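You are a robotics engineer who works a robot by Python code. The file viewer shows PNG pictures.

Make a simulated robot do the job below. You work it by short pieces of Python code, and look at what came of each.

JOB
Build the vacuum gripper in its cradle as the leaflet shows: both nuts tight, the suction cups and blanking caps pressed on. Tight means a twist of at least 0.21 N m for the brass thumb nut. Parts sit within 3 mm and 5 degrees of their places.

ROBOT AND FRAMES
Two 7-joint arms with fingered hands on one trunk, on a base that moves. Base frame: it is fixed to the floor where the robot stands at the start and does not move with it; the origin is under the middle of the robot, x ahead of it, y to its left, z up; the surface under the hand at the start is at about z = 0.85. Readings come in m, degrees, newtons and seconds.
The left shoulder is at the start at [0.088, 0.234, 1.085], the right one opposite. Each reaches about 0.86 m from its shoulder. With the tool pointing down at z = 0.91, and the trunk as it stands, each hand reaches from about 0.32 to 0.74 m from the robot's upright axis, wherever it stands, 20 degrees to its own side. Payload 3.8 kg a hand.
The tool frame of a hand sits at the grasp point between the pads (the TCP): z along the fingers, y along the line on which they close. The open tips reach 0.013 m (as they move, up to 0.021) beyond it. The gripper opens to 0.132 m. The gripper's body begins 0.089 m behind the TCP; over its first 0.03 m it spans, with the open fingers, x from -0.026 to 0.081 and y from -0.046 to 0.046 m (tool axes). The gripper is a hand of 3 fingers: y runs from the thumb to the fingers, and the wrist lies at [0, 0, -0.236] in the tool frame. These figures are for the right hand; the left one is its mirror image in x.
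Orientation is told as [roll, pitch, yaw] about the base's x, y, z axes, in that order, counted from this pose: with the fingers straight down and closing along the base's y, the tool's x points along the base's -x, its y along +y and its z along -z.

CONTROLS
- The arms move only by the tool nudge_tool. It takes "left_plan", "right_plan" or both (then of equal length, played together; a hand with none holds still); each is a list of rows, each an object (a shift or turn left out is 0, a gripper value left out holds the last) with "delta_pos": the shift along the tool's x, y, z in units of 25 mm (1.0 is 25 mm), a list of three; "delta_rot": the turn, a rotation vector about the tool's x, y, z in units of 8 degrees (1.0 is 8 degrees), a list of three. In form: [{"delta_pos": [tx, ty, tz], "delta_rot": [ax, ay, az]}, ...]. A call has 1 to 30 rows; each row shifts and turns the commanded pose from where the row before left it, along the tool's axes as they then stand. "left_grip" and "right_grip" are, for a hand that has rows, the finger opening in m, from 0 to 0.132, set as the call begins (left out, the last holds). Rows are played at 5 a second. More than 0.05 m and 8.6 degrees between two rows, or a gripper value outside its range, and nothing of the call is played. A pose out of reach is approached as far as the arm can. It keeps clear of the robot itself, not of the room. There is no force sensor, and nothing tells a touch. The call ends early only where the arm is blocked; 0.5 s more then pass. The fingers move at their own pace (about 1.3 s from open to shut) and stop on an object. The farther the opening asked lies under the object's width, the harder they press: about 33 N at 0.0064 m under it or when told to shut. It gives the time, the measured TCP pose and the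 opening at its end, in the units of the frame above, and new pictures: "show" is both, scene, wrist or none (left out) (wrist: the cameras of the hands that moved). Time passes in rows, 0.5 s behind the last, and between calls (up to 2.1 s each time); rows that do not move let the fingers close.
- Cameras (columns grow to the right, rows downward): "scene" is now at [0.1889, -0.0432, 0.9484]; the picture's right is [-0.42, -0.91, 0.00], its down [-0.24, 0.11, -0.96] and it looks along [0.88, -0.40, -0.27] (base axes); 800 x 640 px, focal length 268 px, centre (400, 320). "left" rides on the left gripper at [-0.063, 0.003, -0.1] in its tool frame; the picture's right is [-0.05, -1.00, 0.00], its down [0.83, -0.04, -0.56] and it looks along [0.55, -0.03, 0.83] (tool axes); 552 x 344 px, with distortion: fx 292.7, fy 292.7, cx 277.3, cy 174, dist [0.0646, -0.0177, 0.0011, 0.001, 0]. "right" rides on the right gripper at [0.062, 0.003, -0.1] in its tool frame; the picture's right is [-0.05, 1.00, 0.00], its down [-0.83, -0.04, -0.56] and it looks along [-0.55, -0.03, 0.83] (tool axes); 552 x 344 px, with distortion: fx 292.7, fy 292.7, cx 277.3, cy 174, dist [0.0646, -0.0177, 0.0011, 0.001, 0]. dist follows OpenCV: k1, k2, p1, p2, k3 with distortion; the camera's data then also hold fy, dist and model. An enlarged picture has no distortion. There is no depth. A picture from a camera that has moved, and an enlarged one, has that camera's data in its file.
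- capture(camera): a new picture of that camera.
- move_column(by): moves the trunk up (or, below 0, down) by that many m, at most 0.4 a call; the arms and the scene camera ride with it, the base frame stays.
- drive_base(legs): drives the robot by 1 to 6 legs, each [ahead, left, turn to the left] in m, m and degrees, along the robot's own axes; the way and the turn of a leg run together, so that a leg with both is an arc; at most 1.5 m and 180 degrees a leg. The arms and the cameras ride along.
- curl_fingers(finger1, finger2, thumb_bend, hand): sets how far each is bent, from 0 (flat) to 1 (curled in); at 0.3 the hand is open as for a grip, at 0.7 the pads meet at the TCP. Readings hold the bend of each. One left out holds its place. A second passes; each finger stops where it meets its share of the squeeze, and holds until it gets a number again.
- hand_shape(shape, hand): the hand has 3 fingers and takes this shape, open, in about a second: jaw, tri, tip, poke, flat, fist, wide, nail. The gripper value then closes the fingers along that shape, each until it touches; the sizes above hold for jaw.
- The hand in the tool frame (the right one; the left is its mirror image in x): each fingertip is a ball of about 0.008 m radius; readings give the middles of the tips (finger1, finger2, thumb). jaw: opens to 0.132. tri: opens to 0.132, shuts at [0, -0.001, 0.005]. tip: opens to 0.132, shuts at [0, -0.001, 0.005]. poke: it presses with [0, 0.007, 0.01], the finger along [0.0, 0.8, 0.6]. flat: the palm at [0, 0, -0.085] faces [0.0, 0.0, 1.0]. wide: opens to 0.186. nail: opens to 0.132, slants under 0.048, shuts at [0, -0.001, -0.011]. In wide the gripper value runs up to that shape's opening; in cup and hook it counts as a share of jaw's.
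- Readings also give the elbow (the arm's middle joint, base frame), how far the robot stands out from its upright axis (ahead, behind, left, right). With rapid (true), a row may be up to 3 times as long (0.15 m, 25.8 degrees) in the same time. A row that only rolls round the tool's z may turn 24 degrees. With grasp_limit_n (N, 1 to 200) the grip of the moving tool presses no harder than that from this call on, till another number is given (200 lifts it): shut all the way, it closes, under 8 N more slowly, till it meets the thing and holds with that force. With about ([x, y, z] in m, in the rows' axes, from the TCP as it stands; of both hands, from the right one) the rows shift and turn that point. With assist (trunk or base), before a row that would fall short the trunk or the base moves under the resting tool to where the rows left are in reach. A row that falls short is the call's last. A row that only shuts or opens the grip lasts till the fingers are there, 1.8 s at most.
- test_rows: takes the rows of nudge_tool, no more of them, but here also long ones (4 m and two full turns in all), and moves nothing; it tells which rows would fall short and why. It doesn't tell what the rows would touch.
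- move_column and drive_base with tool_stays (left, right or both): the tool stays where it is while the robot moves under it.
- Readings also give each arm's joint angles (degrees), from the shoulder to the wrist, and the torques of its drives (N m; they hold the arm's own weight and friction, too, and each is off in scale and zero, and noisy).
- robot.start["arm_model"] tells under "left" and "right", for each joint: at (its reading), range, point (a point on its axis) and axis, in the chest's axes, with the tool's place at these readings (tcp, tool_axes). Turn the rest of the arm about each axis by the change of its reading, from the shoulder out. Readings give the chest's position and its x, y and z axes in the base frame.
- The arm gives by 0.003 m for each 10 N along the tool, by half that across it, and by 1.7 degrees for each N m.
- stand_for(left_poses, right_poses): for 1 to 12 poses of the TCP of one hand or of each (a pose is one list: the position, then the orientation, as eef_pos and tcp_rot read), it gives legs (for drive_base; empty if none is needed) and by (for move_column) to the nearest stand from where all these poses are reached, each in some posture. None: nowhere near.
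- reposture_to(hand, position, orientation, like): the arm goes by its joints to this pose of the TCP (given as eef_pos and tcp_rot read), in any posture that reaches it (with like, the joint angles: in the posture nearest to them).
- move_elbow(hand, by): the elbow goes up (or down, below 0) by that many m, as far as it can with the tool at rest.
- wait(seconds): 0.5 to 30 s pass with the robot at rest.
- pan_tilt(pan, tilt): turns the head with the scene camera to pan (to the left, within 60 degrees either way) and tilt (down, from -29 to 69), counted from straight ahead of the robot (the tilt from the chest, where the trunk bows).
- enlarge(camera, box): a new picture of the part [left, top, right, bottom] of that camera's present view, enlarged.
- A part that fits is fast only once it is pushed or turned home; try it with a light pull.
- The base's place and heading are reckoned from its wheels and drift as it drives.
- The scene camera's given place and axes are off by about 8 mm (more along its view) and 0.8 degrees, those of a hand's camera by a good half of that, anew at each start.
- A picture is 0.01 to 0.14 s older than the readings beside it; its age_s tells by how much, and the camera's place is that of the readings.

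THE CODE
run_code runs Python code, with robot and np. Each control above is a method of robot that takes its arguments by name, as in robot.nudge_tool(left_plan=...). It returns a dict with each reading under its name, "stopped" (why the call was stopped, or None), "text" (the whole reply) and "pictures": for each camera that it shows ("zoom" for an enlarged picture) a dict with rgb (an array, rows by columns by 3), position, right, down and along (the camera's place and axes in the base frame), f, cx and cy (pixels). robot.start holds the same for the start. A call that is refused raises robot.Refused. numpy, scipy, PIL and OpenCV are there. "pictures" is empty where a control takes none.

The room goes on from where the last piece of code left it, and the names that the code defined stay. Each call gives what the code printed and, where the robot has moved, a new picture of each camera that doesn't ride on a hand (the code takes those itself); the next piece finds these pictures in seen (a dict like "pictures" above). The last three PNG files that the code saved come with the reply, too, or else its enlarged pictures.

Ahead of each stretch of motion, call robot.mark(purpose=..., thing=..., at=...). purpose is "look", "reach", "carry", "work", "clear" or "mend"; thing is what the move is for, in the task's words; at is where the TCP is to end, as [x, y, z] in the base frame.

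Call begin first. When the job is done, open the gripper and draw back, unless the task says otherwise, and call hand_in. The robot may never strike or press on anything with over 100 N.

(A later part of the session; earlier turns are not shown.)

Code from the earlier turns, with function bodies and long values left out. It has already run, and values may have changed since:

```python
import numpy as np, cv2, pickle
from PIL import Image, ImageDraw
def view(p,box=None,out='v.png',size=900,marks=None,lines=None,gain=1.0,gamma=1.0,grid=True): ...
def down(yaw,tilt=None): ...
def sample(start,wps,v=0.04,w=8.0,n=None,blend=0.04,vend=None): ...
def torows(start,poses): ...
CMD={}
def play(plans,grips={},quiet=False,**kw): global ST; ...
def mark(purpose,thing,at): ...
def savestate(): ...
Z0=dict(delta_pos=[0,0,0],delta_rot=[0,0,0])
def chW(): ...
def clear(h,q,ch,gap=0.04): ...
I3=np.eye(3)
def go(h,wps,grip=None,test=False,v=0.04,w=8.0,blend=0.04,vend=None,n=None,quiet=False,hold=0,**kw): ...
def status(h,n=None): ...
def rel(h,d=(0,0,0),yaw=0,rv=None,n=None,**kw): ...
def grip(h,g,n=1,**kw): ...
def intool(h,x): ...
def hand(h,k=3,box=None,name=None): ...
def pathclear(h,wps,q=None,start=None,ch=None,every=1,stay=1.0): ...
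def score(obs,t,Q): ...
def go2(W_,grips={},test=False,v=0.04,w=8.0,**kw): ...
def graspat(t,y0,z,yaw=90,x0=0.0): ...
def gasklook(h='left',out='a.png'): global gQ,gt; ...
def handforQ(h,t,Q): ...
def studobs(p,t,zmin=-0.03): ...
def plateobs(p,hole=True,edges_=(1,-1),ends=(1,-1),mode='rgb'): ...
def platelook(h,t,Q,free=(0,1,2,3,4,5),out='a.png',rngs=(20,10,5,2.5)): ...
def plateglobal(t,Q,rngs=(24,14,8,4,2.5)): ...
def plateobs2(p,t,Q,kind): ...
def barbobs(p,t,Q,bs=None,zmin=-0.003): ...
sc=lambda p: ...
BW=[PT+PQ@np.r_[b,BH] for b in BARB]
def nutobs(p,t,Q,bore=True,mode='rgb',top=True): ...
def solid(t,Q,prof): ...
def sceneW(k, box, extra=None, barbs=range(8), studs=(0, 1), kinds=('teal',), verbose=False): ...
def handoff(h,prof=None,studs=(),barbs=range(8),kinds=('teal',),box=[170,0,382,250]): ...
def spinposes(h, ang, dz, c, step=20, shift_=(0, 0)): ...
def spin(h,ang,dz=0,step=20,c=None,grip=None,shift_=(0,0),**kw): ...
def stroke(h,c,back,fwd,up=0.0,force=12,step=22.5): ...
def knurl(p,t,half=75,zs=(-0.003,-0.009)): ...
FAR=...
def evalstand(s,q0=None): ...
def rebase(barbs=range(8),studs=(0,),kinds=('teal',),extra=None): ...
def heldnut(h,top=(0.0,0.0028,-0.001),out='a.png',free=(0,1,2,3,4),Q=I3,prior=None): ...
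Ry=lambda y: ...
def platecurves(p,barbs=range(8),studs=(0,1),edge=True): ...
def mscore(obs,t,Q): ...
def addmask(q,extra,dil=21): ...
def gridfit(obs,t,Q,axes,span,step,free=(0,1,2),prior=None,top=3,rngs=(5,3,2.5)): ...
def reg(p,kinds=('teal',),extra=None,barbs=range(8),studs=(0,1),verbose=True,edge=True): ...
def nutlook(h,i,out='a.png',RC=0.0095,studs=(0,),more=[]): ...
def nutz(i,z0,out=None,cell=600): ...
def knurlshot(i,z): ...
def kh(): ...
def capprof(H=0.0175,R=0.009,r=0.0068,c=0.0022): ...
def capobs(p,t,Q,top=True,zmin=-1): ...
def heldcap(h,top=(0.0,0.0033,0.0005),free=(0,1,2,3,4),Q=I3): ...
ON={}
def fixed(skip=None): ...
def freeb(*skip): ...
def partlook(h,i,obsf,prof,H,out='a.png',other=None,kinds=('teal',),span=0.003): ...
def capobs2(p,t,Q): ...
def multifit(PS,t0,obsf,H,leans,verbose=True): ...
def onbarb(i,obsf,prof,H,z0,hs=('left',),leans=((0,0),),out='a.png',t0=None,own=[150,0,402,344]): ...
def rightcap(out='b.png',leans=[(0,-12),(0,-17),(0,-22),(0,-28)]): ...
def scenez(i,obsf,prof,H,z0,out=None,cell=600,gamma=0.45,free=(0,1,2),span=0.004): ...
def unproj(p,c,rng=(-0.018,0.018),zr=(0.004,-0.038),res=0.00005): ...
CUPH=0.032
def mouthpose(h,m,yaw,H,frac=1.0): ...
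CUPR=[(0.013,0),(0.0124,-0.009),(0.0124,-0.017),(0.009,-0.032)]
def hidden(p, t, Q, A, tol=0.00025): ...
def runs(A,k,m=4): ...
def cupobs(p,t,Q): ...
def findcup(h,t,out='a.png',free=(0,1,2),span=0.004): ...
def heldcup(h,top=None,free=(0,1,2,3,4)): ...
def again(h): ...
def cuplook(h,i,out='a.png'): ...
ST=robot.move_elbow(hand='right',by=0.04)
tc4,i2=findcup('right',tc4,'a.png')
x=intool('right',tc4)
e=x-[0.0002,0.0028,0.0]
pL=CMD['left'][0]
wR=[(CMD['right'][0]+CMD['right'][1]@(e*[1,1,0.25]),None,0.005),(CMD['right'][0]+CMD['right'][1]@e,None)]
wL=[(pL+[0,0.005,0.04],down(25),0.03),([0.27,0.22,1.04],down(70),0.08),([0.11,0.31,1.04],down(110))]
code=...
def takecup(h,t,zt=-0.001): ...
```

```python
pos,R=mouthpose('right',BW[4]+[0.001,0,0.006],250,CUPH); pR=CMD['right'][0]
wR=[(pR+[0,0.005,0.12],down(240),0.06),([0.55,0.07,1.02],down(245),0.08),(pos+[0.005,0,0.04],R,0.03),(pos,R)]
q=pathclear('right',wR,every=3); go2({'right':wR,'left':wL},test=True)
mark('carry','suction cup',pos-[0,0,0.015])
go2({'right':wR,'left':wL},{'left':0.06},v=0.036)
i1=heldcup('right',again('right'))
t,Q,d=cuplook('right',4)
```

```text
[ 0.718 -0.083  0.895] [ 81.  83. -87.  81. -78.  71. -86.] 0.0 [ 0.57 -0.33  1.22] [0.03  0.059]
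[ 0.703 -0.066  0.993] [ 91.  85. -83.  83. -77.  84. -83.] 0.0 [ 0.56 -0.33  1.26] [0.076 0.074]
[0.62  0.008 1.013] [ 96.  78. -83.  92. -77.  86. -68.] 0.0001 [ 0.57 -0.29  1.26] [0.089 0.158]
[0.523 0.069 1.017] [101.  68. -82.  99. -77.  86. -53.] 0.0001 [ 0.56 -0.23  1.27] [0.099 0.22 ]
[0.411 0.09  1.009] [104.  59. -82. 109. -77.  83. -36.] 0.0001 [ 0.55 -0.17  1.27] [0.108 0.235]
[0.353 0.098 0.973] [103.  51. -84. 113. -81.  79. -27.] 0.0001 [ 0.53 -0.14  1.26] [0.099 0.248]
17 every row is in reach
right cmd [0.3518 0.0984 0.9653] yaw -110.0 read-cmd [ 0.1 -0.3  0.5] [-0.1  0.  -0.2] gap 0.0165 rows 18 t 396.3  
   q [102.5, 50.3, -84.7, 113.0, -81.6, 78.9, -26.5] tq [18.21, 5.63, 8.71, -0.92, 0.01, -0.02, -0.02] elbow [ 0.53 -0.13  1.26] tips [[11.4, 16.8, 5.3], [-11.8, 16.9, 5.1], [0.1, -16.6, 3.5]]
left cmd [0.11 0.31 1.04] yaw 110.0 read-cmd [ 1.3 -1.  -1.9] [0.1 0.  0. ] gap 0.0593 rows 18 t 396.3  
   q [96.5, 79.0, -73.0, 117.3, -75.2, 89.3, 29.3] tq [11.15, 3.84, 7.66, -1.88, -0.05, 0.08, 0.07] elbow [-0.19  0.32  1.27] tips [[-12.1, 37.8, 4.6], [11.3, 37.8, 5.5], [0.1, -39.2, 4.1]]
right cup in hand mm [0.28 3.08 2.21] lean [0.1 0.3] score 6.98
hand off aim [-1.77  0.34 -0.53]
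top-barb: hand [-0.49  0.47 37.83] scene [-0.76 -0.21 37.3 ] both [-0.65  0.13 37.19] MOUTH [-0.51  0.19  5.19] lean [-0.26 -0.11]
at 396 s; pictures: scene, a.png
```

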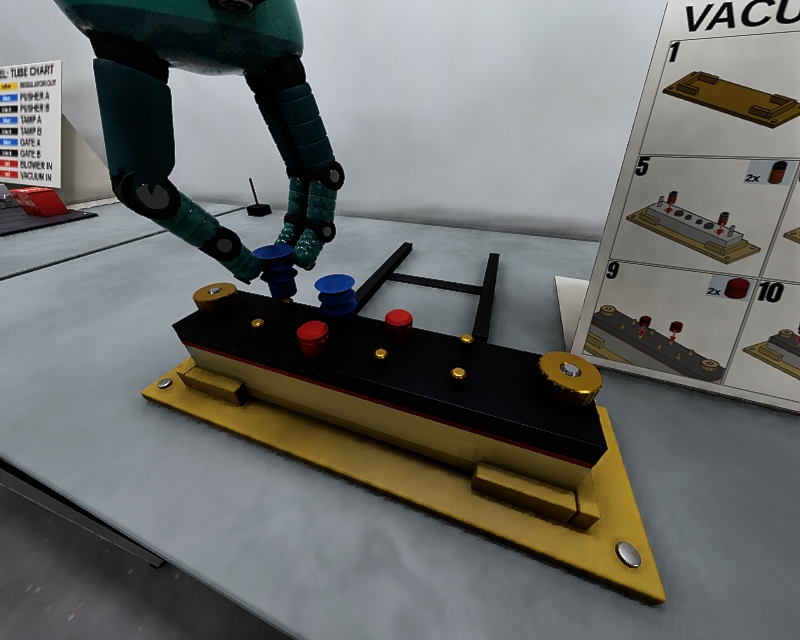

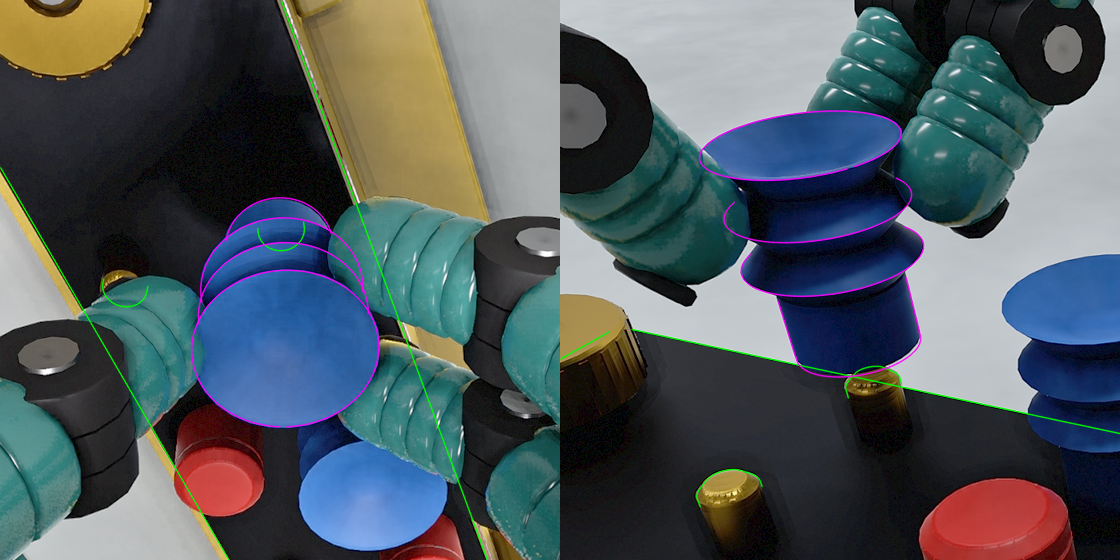

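```python
code='''
def slide(h,i,t,Q,gain=0.6,to=-0.0088):
    m=t+Q@[0,0,-CUPH]-BW[i]; p,R=CMD[h]; c=-m*[gain,gain,0]
    go(h,[(p+c-[0,0,max(m[2]-0.0012,0.0005)],R,0),(p+c+[0,0,to-m[2]],R)],n=7)
    t,Q,d=cuplook(h,i); z,_=scenez(i,cupobs,CUPR,CUPH,(t[2]-BW[i][2])*1e3); return z,d
'''
open('lib52.py','w').write(code); exec(code)
z,d=slide('right',4,t,Q)
```

```text
right cmd [0.3521 0.0982 0.9513] yaw -110.0 read-cmd [-0.9 -1.1 -0. ] [-0.1  0.  -0.2] gap 0.015 rows 7 t 398.2  
   q [101.1, 49.8, -85.5, 113.3, -83.3, 77.8, -26.0] tq [17.68, 5.66, 8.48, -0.71, -0.01, 0.03, -0.03] elbow [ 0.53 -0.13  1.25] tips [[12.3, 15.6, 5.1], [-11.8, 15.9, 4.7], [-0.5, -15.0, 3.3]]
hand off aim [-2.27 -0.37 -0.47]
top-barb: hand [-0.4   0.07 23.53] scene [-1.19 -1.1  23.06] both [-0.83 -0.47 22.77] MOUTH [-0.36 -0.1  -9.23] lean [-0.83 -0.66]
barb 4 top over barb mm 22.21 gap 1.31 across 0.27 lean across 0.2
at 398 s; pictures: scene, a.png
```

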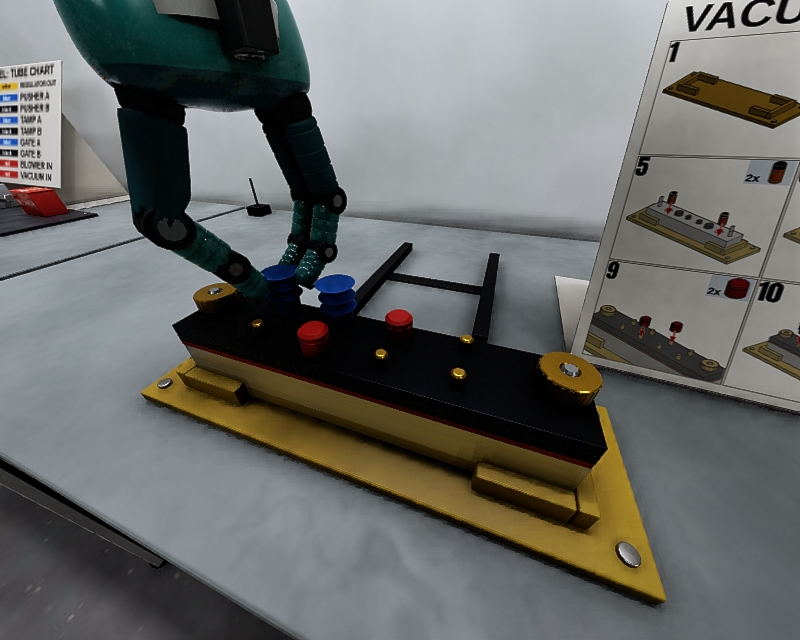

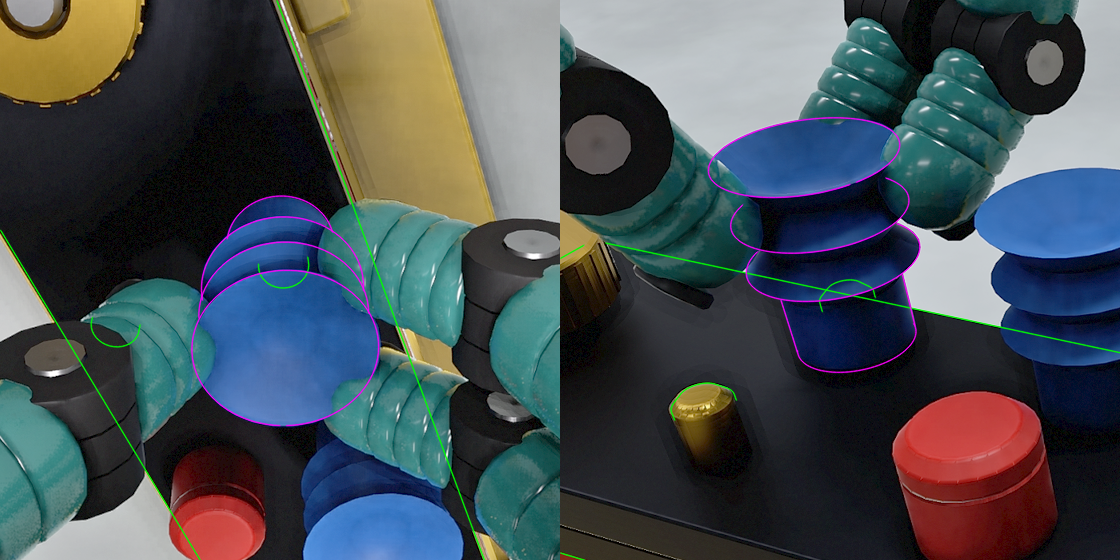

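```python
code='''
def overcup(h,i,d,z=22.5,yaw=None):
    p,R=CMD[h]; top=BW[i]+[0,0,z*1e-3]; R2=R if yaw is None else down(yaw)
    pu=np.r_[p[:2],top[2]+0.0185-d[2]]; pp=top-R2@[0,-0.008,0.0175]-d
    PO=sample(CMD[h],[(pu,R)],n=3); play({h:[Z0]+torows(CMD[h],PO)},{h:0.026},quiet=True); CMD[h]=PO[-1]
    go(h,[(pp,R2)],n=3,grip=0.0,grasp_limit_n=200)
'''
open('lib53.py','w').write(code); exec(code)
mark('work','suction cup',BW[4]+[0,0,0.033])
overcup('right',4,d*0.8)
z1,i1=scenez(4,cupobs,CUPR,CUPH,22.5,'a.png',700)
ph=hand('right',4,[190,80,362,250]); view(ph,None,'b.png',700,gamma=0.6)
```

```text
right cmd [0.3627 0.0945 0.9695] yaw -110.0 read-cmd [-1.7 -1.2 -0.2] [-0.1  0.  -0.2] gap 0.0038 rows 3 t 401.1  
   q [102.0, 52.2, -84.1, 113.5, -81.3, 79.4, -28.0] tq [18.28, 4.68, 8.52, -0.88, -0.03, 0.02, -0.03] elbow [ 0.54 -0.14  1.26] tips [[12.5, 10.1, 4.8], [-12.0, 10.8, 5.2], [-0.2, -10.0, 3.3]]
barb 4 top over barb mm 22.32 gap 1.42 across 0.32 lean across 0.3
at 401 s; pictures: scene, a.png, b.png
```

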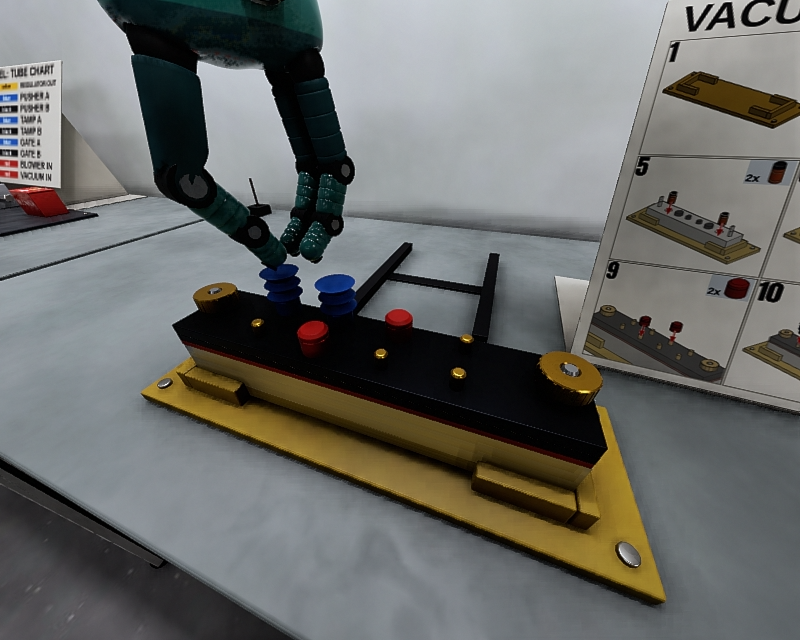

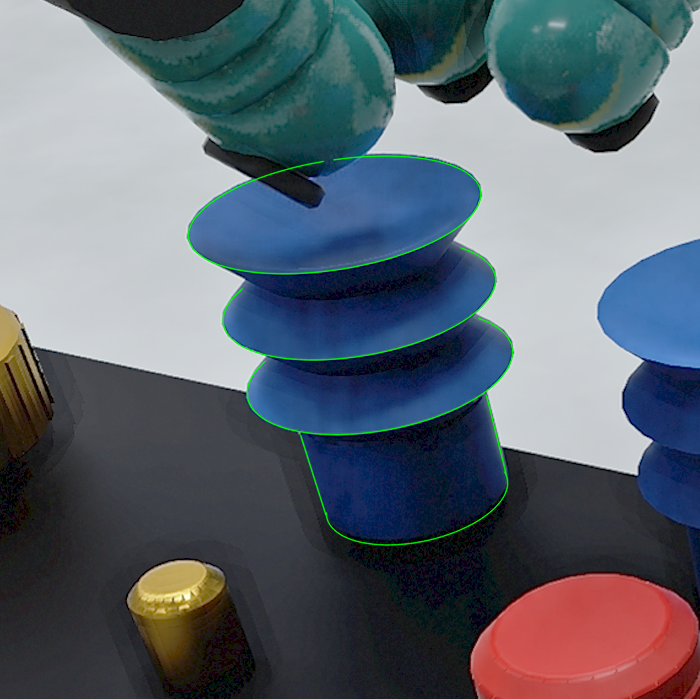

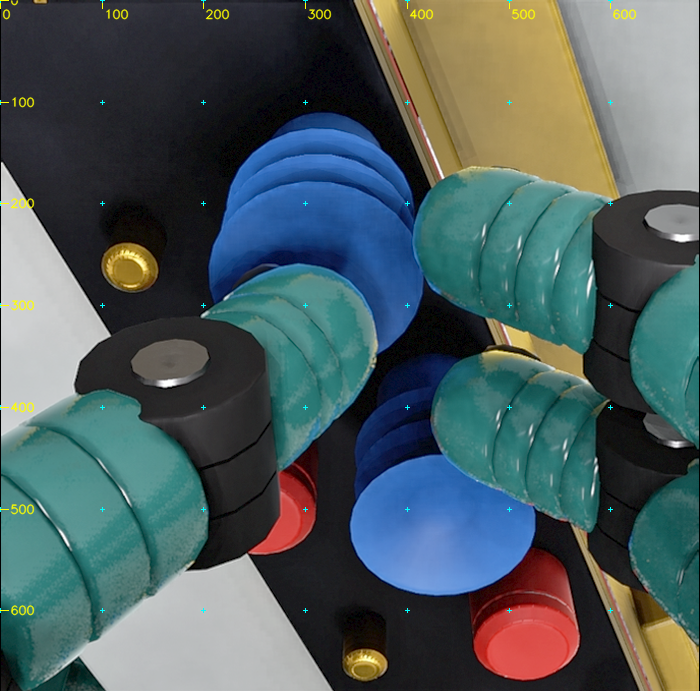

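```python
R=CMD['right'][1]; rel('right',R@np.array([0,1.0,14.0]),n=6)
z1,i1=scenez(4,cupobs,CUPR,CUPH,21.7,'a.png',700)
```

```text
right cmd [0.3636 0.0941 0.9555] yaw -110.0 read-cmd [ 1.7 -0.5  2.9] [ 0.  -0.2 -0.3] gap 0.0 rows 6 t 402.7  
   q [101.0, 52.0, -84.7, 113.2, -82.7, 78.8, -28.2] tq [12.92, 1.25, 6.0, 0.18, 0.46, -0.9, -0.04] elbow [ 0.54 -0.14  1.25] tips [[12.5, 0.5, 2.5], [-11.7, 0.3, 0.4], [-0.4, 3.4, -0.1]]
barb 4 top over barb mm 21.26 gap 0.36 across 0.39 lean across 0.3
at 403 s; pictures: scene, a.png
```

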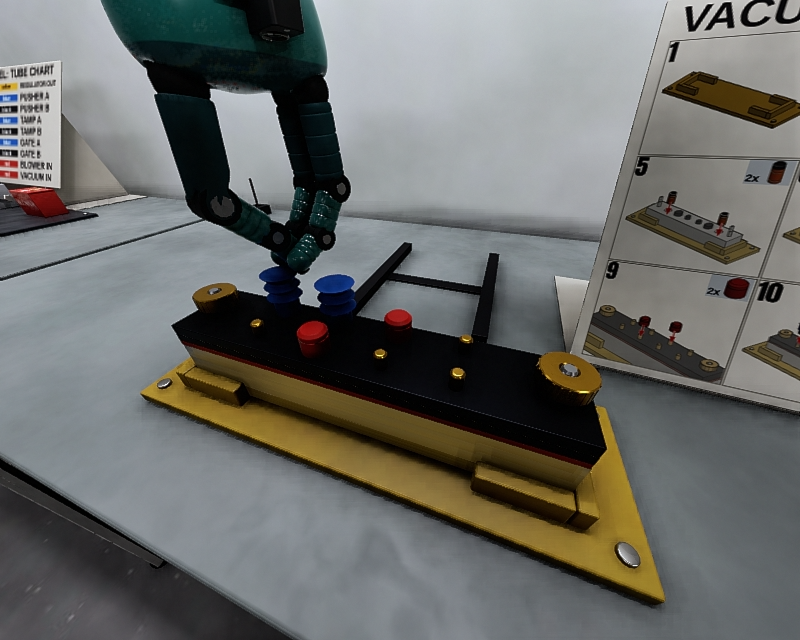

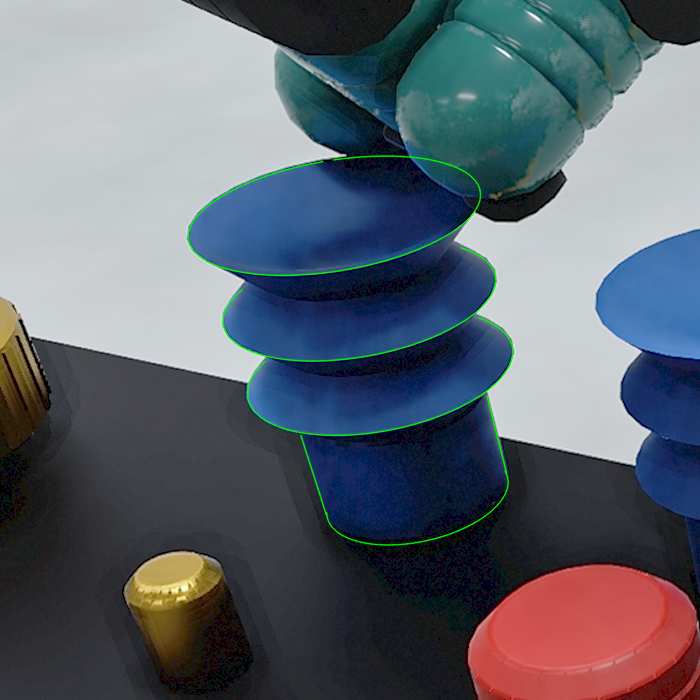

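```python
rel('right',(0,0,-2.2),n=2)
z1,i1=scenez(4,cupobs,CUPR,CUPH,21.3,'a.png',500); z2,i2=scenez(5,cupobs,CUPR,CUPH,21.3)
```

```text
right cmd [0.3636 0.0941 0.9533] yaw -110.0 read-cmd [ 3.1 -0.5  4.9] [ 0.1 -0.1 -0.3] gap 0.0 rows 2 t 403.3  
   q [100.9, 52.0, -84.7, 113.2, -82.8, 78.8, -28.2] tq [12.24, 0.33, 5.81, 0.12, 0.61, -0.95, -0.04] elbow [ 0.54 -0.14  1.25] tips [[11.6, -1.5, 3.8], [-11.8, -1.3, -0.6], [0.4, 4.6, -0.7]]
barb 4 top over barb mm 21.26 gap 0.36 across 0.39 lean across 0.3
barb 5 top over barb mm 21.17 gap 0.27 across 0.2 lean across 0.4
at 403 s; pictures: scene, a.png
```

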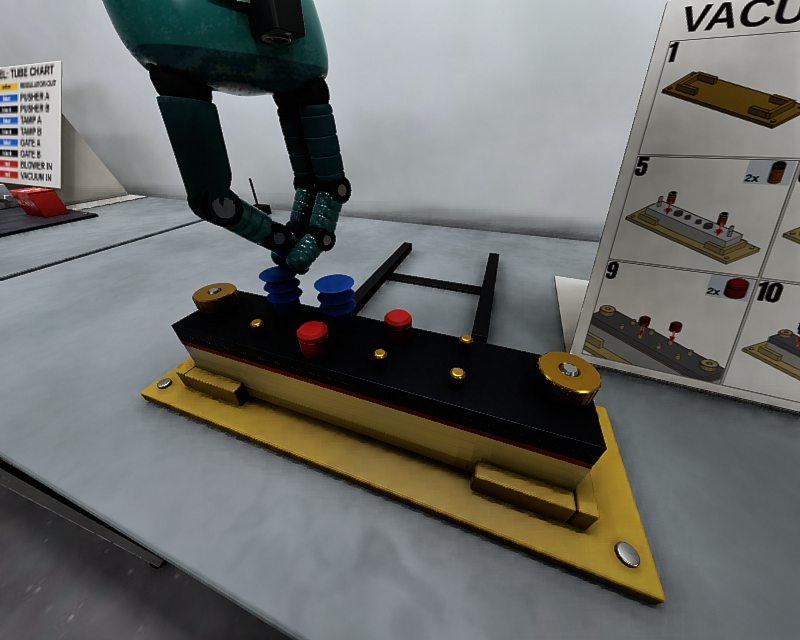

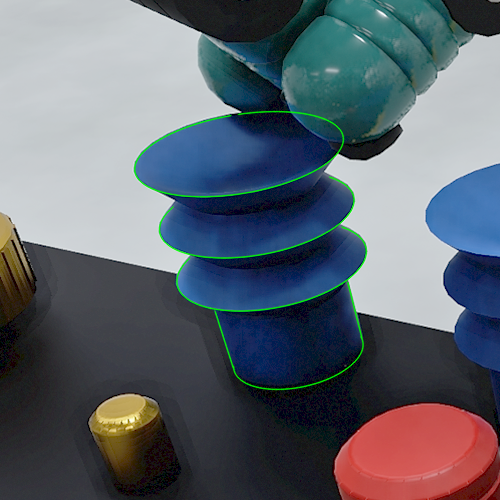

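```python
mark('clear','suction cup',CMD['right'][0]+[0,0,0.03])
rel('right',(0,0,26),n=3)
z1,i1=scenez(4,cupobs,CUPR,CUPH,21.3,None,450); ON[4]=(BW[4]+[0,0,0.021],CUPR); savestate()
c5=FAR['cu5']; gR=graspat(c5,0.0028,0.8825+0.03,yaw=125); pR=CMD['right'][0]
wR=[(pR+[0.03,0,0.04],down(240),0.04),([0.63,0.02,1.08],down(165),0.08),([0.725,-0.15,1.07],down(130),0.06),([0.725,-0.38,1.03],down(125),0.05),(gR+[0.003,0,0.04],down(125),0.03),(gR,down(125))]
q=pathclear('right',wR,every=3); go('right',wR,test=True)
```

```text
right cmd [0.3636 0.0941 0.9793] yaw -110.0 read-cmd [0.4 0.3 0.3] [-0.2 -0.2 -0.2] gap 0.0 rows 3 t 404.3  
   q [103.4, 52.7, -84.2, 113.3, -79.8, 79.8, -28.6] tq [18.43, 5.45, 8.78, -1.1, 0.01, 0.08, -0.09] elbow [ 0.54 -0.14  1.26] tips [[11.6, -1.5, 3.8], [-12.0, -0.3, 1.7], [0.0, 3.3, -0.1]]
barb 4 top over barb mm 21.3 gap 0.4 across 0.39 lean across 0.3
[0.372 0.094 0.99 ] [104.  54. -84. 113. -79.  80. -28.] 0.0 [ 0.54 -0.15  1.27] [0.108 0.242]
[0.437 0.081 1.03 ] [107.  63. -84. 109. -74.  84. -19.] 0.0 [ 0.55 -0.2   1.29] [0.123 0.232]
[0.512 0.057 1.05 ] [107.  70. -86. 103. -72.  86.  -9.] 0.0 [ 0.55 -0.24  1.3 ] [0.127 0.225]
[0.585 0.032 1.068] [108.  75. -88.  93. -71.  89.   1.] 0.0 [ 0.56 -0.27  1.3 ] [0.096 0.157]
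[ 0.655 -0.028  1.077] [107.  83. -90.  87. -71.  91.  10.] 0.0 [ 0.55 -0.31  1.3 ] [0.053 0.093]
[ 0.712 -0.133  1.07 ] [105.  95. -93.  85. -72.  91.  17.] 0.0 [ 0.54 -0.38  1.29] [0.062 0.052]
[ 0.725 -0.249  1.053] [102. 110. -95.  89. -73.  89.  11.] 0.0001 [ 0.51 -0.45  1.29] [0.079 0.044]
[ 0.725 -0.364  1.027] [  98.  122. -100.   88.  -73.   85.   -1.] 0.0001 [ 0.46 -0.51  1.28] [0.09  0.047]
[ 0.718 -0.412  0.936] [  92.  123. -113.   88.  -69.   67.   -8.] 0.0001 [ 0.46 -0.51  1.28] [0.058 0.054]
27 rows: every row is in reach
at 412 s; pictures: scene, 2805_zoom.png, 2806_zoom.png, 2807_zoom.png
```

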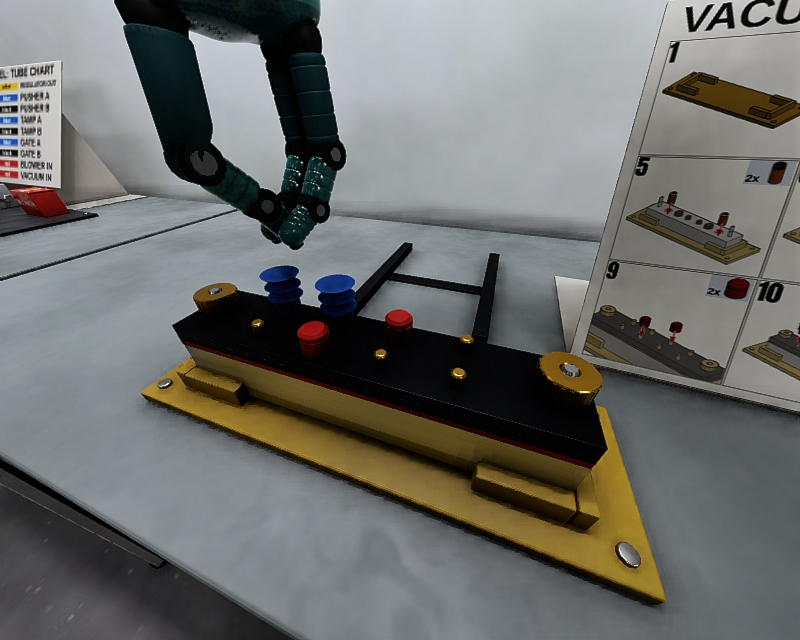

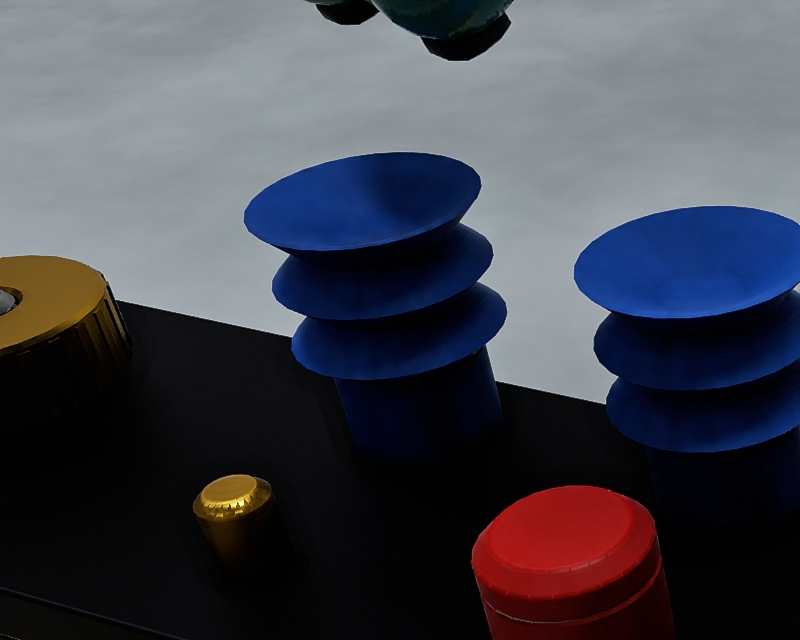

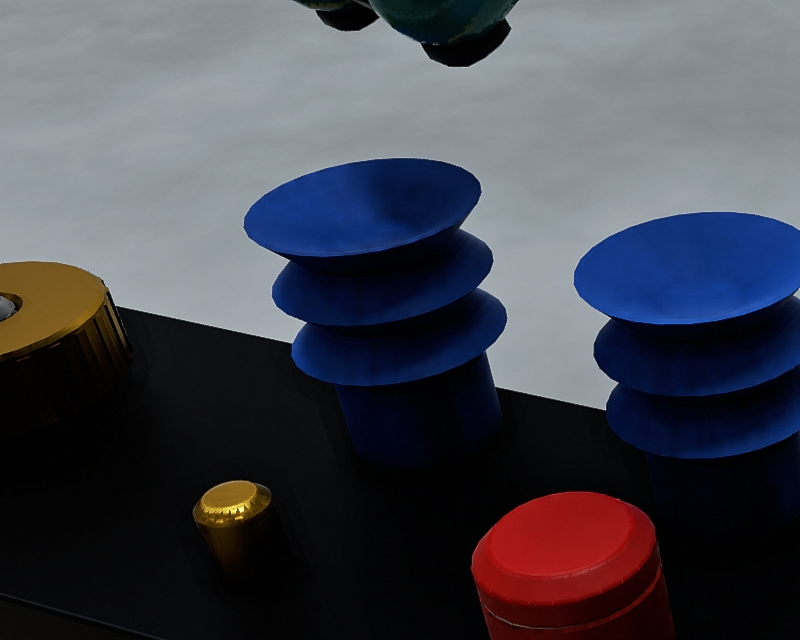

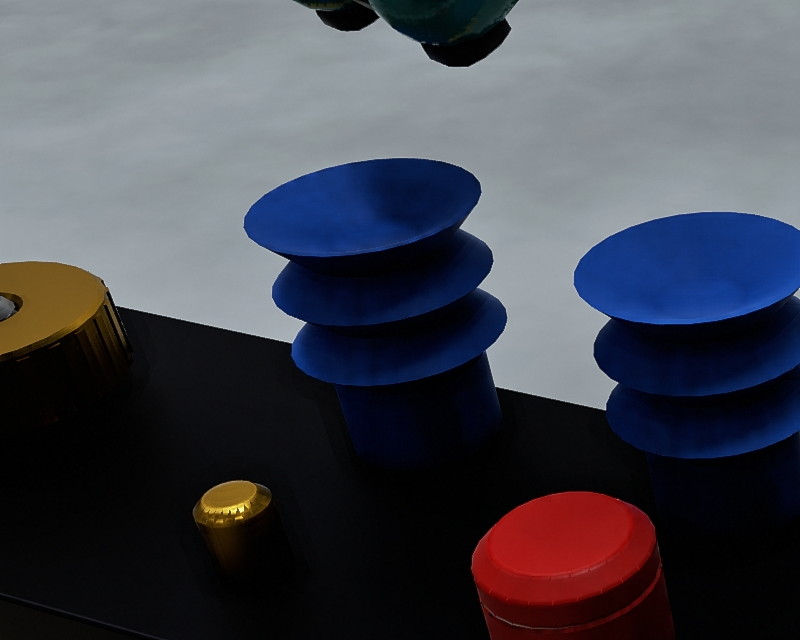

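```python
mark('reach','suction cup',c5)
go('right',wR,grip=0.038,grasp_limit_n=12)
tc5,i2=findcup('right',np.r_[c5[:2],0.8825],'a.png'); print(clear('right',ST['right_joint angles'],chW()))
view(hand('right',1,[0,0,552,344]),None,'b.png',900,gamma=0.7)
```

```text
right cmd [ 0.7164 -0.4125  0.9125] yaw 125.0 read-cmd [-0.5 -1.1 -2.3] [ 0.1 -0.1 -0.1] gap 0.0392 rows 27 t 418.5  
   q [89.1, 121.5, -115.2, 88.5, -67.3, 61.3, -9.2] tq [2.31, 4.68, 7.55, -1.59, -0.1, -0.01, 0.01] elbow [ 0.46 -0.51  1.28] tips [[12.1, 27.0, 4.9], [-12.4, 27.4, 5.4], [-0.5, -27.7, 4.9]]
pose [ 0.7143 -0.4132  0.8845] rot [0. 0. 0.] res [0.0, 0.1, 0.1, -1.4] inl 0.85
in tool [-0.66  2.12 28.01]
(0.04435448904484267, 0.056275947214901395)
at 418 s; pictures: scene, a.png, b.png
```

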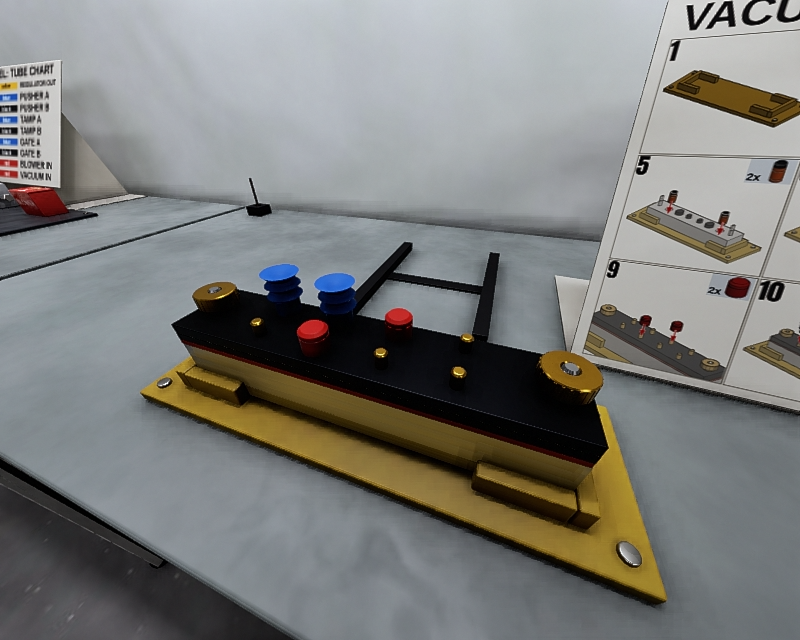

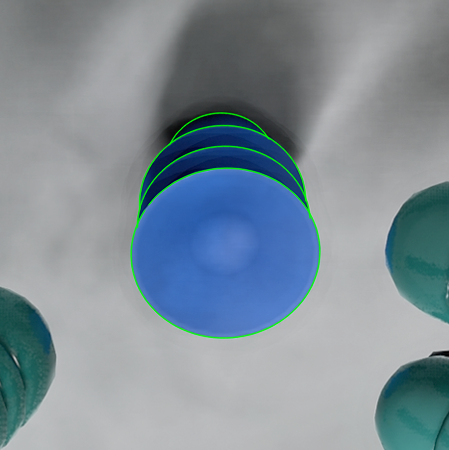

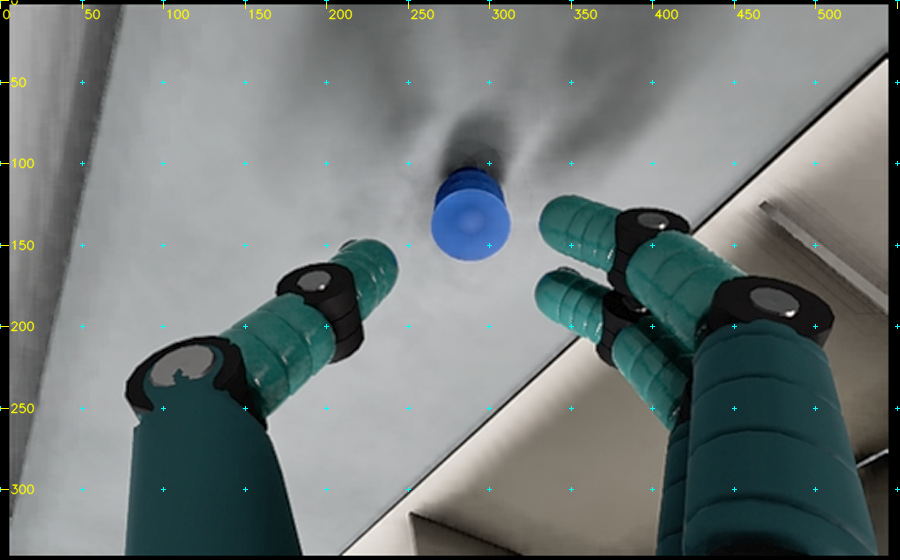

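```python
Image.fromarray(takecup('right',tc5)).save('a.png'); print(clear('right',ST['right_joint angles'],chW()))
pos,R=mouthpose('right',BW[0]+[0.0005,0,0.006],160,CUPH); pR=CMD['right'][0]
wR=[(pR+[0.006,0.005,0.13],down(125),0.05),([0.725,-0.15,1.07],down(128),0.06),([0.62,0.02,1.07],down(145),0.08),(pos+[0.0,0,0.055],R,0.022),(pos,R)]
q=pathclear('right',wR,every=3); go('right',wR,test=True)
```

```text
right cmd [ 0.7165 -0.4116  0.8835] yaw 125.0 read-cmd [-1.6 -1.  -0.2] [ 0.1 -0.1 -0.1] gap 0.0392 rows 5 t 420.0  
   q [87.0, 118.3, -118.8, 87.7, -64.8, 55.3, -10.0] tq [2.46, 4.66, 6.56, -2.09, 0.03, -0.05, -0.09] elbow [ 0.48 -0.49  1.28] tips [[12.1, 27.0, 4.9], [-12.4, 27.4, 5.4], [-0.5, -27.7, 4.9]]
right cmd [ 0.7165 -0.4116  0.8835] yaw 125.0 read-cmd [-1.6 -1.2 -0.2] [ 0.1 -0.1 -0.1] gap 0.0204 rows None t 421.4  
   q [87.0, 118.4, -118.8, 87.7, -64.8, 55.3, -10.1] tq [3.19, 5.07, 7.1, -2.04, -0.07, 0.03, -0.02] elbow [ 0.48 -0.49  1.28] tips [[12.7, 17.5, 5.0], [-11.9, 16.2, 5.7], [-0.1, -16.1, 3.7]]
right cup in hand mm [-0.3   3.2   1.41] lean [-0.8  1.6] score 6.4
(0.029499469171128737, 0.0558097673924505)
[ 0.717 -0.411  0.897] [  86.  119. -116.   88.  -66.   58.   -9.] 0.0 [ 0.47 -0.5   1.28] [0.038 0.055]
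[ 0.722 -0.396  1.002] [ 90. 125. -99.  88. -70.  78.  -6.] 0.0001 [ 0.45 -0.51  1.29] [0.094 0.05 ]
[ 0.724 -0.286  1.04 ] [ 95. 115. -91.  90. -72.  86.   8.] 0.0001 [ 0.49 -0.47  1.29] [0.082 0.047]
[ 0.721 -0.17   1.064] [100. 100. -88.  86. -73.  91.  19.] 0.0001 [ 0.53 -0.4   1.29] [0.07  0.048]
[ 0.671 -0.063  1.07 ] [103.  88. -87.  89. -73.  91.  26.] 0.0 [ 0.55 -0.34  1.29] [0.035 0.09 ]
[0.591 0.022 1.064] [106.  77. -86.  94. -72.  90.  33.] 0.0 [ 0.56 -0.27  1.29] [0.095 0.163]
[0.479 0.058 1.046] [108.  69. -85. 107. -72.  86.  47.] 0.0001 [ 0.55 -0.23  1.3 ] [0.129 0.227]
[0.366 0.089 1.027] [111.  55. -85. 112. -72.  82.  61.] 0.0001 [ 0.53 -0.15  1.3 ] [0.139 0.251]
[0.325 0.1   0.974] [108.  47. -88. 113. -78.  77.  67.] 0.0 [ 0.52 -0.11  1.28] [0.123 0.264]
26 rows: every row is in reach
at 421 s; pictures: scene, a.png
```

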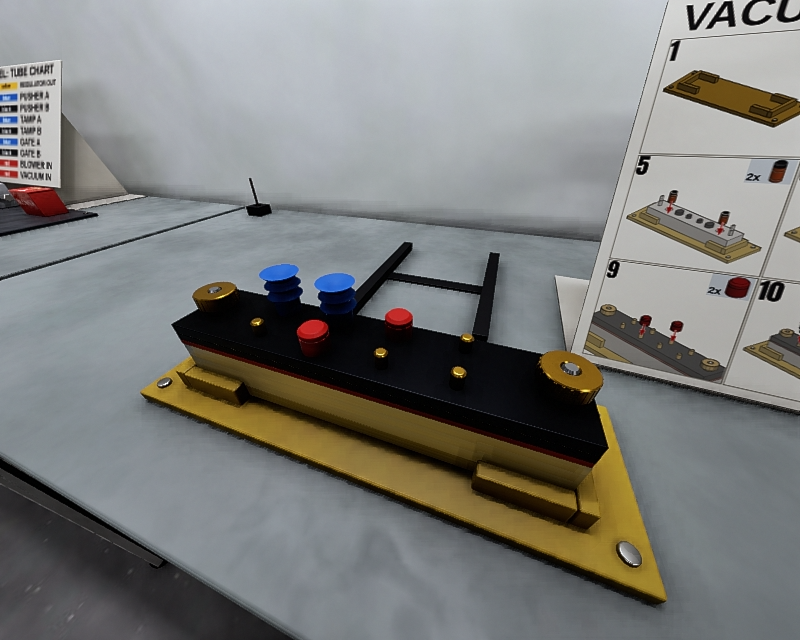

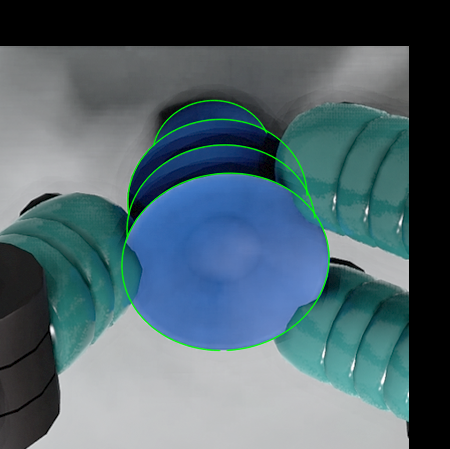

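```python
pos,R=mouthpose('right',BW[0]+[0.0008,0,0.009],160,CUPH)
wR=[(pR+[0.006,0.005,0.13],down(125),0.05),([0.728,-0.14,1.07],down(128),0.06),([0.635,0.04,1.07],down(145),0.08),(pos+[0.0,0,0.055],R,0.022),(pos,R)]
mark('carry','suction cup',pos-[0,0,0.018])
go('right',wR)
i1=heldcup('right',again('right'))
t,Q,d=cuplook('right',0)
```

```text
right cmd [0.3249 0.1    0.9686] yaw 160.0 read-cmd [ 0.  -2.  -0.5] [ 0.2 -0.1 -0.2] gap 0.0196 rows 27 t 427.3  
   q [109.6, 46.8, -90.9, 113.6, -77.5, 74.7, 66.8] tq [17.52, 5.64, 8.06, -1.08, -0.09, -0.03, -0.07] elbow [ 0.52 -0.11  1.28] tips [[12.7, 17.5, 5.0], [-11.9, 16.2, 5.7], [0.3, -16.0, 3.2]]
right cup in hand mm [-0.21  2.92  1.15] lean [-0.6  1.9] score 6.16
hand off aim [-0.84 -1.03 -1.2 ]
top-barb: hand [-0.07 -0.72 39.47] scene [ 0.08 -0.73 39.47] both [-0.04 -0.79 39.57] MOUTH [ 0.28 -0.56  7.57] lean [-0.58 -0.41]
at 427 s; pictures: scene, a.png
```

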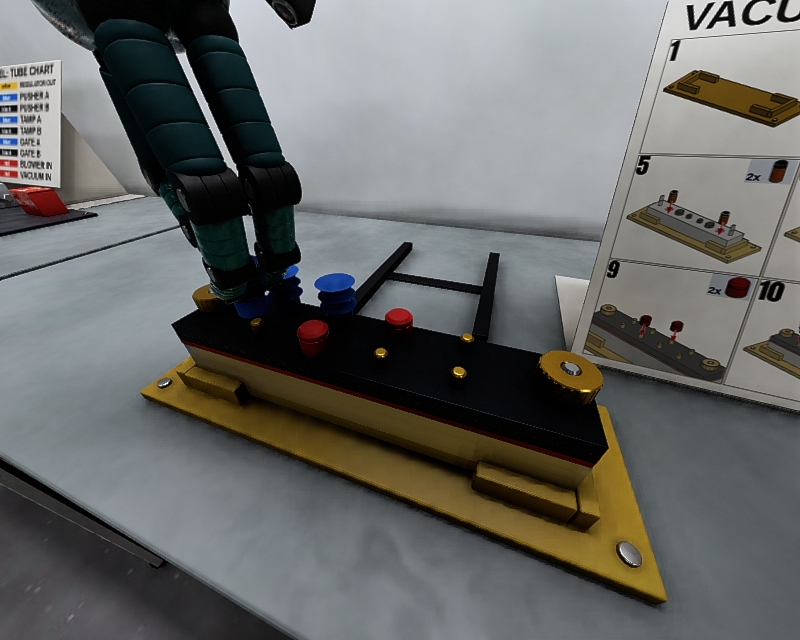

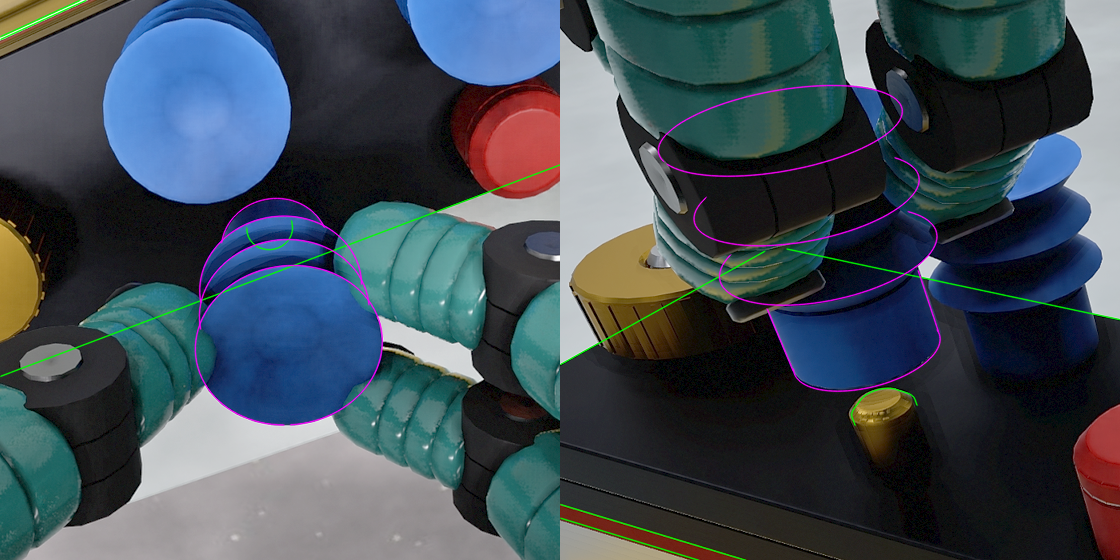

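```python
z,d=slide('right',0,t,Q,to=-0.0092)
```

```text
right cmd [0.3247 0.1003 0.9518] yaw 160.0 read-cmd [-1.  -0.8 -0.2] [ 0.2 -0.1 -0.1] gap 0.0188 rows 7 t 429.0  
   q [108.1, 45.8, -91.9, 113.3, -79.5, 73.4, 67.4] tq [17.5, 4.17, 7.88, -1.18, -0.11, -0.07, 0.01] elbow [ 0.51 -0.11  1.28] tips [[11.5, 14.8, 3.8], [-12.7, 13.9, 3.7], [0.1, -14.9, 2.8]]
hand off aim [-1.08 -4.76  1.66]
top-barb: hand [-0.33 -4.05 26.09] scene [ 0.52  1.43 22.88] both [-0.67 -0.95 24.86] MOUTH [-1.16 -0.61 -7.13] lean [ 0.87 -0.61]
barb 0 top over barb mm 24.03 gap 3.13 across 0.1 lean across -0.8
at 429 s; pictures: scene, a.png
```

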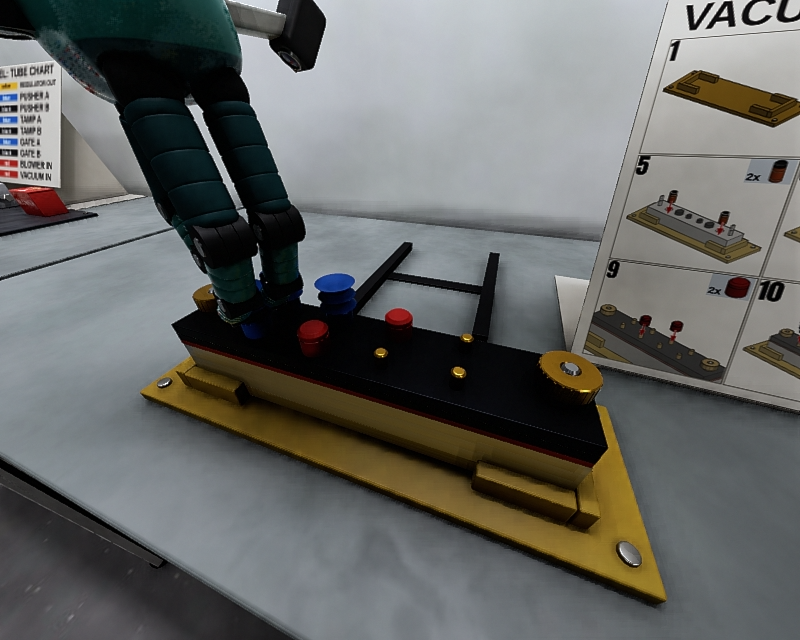

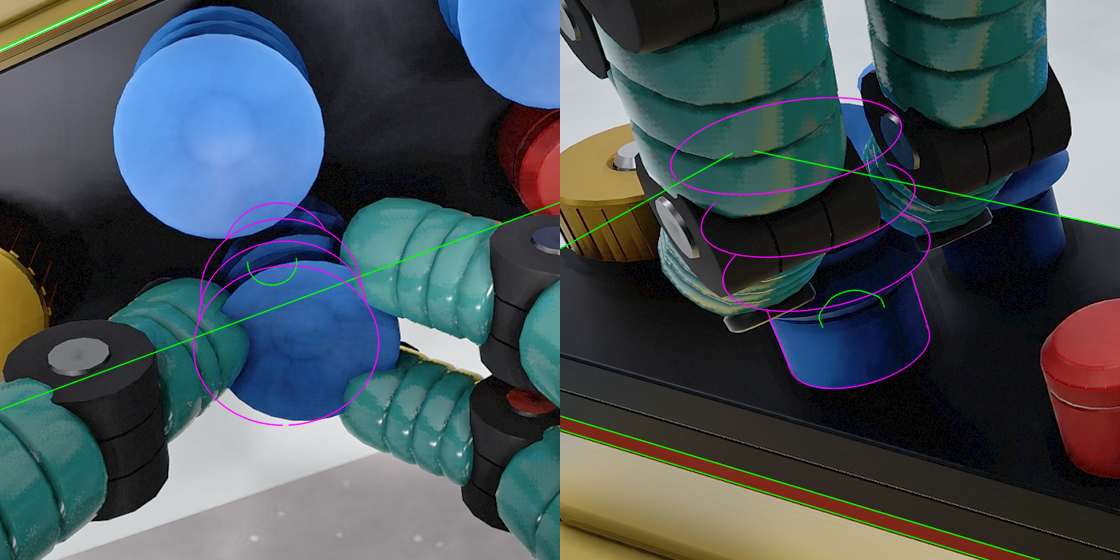

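```python
code='''
def overcup(h,i,d,z=22.5,yaw=None):
    p,R=CMD[h]; top=BW[i]+[0,0,z*1e-3]; R2=R if yaw is None else down(yaw)
    pu=np.r_[p[:2],top[2]+0.0185-d[2]]; pp=top-R2@[0,-0.0095,0.0175]-d
    PO=sample(CMD[h],[(pu,R)],n=3); play({h:[Z0]+torows(CMD[h],PO)},{h:0.026},quiet=True); CMD[h]=PO[-1]
    go(h,[(pp,R2)],n=3,grip=0.005,grasp_limit_n=200)
'''
open('lib53.py','w').write(code); exec(code)
mark('work','suction cup',BW[0]+[0,0,0.033])
overcup('right',0,np.array([-0.0008,-0.0009,-0.0006]))
z1,i1=scenez(0,cupobs,CUPR,CUPH,22.5,'a.png',600)
ph=hand('right',4,[190,80,362,250]); view(ph,None,'b.png',600,gamma=0.6)
```

```text
right cmd [0.3208 0.0894 0.97  ] yaw 160.0 read-cmd [-0.3  0.   0.7] [ 0.2 -0.  -0.1] gap 0.008 rows 3 t 431.9  
   q [109.6, 47.7, -90.4, 116.1, -77.7, 74.7, 68.4] tq [17.11, 4.5, 7.93, -1.34, -0.06, 0.02, -0.08] elbow [ 0.51 -0.12  1.29] tips [[11.9, 7.5, 2.9], [-12.4, 8.2, 3.9], [0.3, -7.0, 0.9]]
barb 0 top over barb mm 22.27 gap 1.37 across 0.48 lean across 0.3
at 432 s; pictures: scene, a.png, b.png
```

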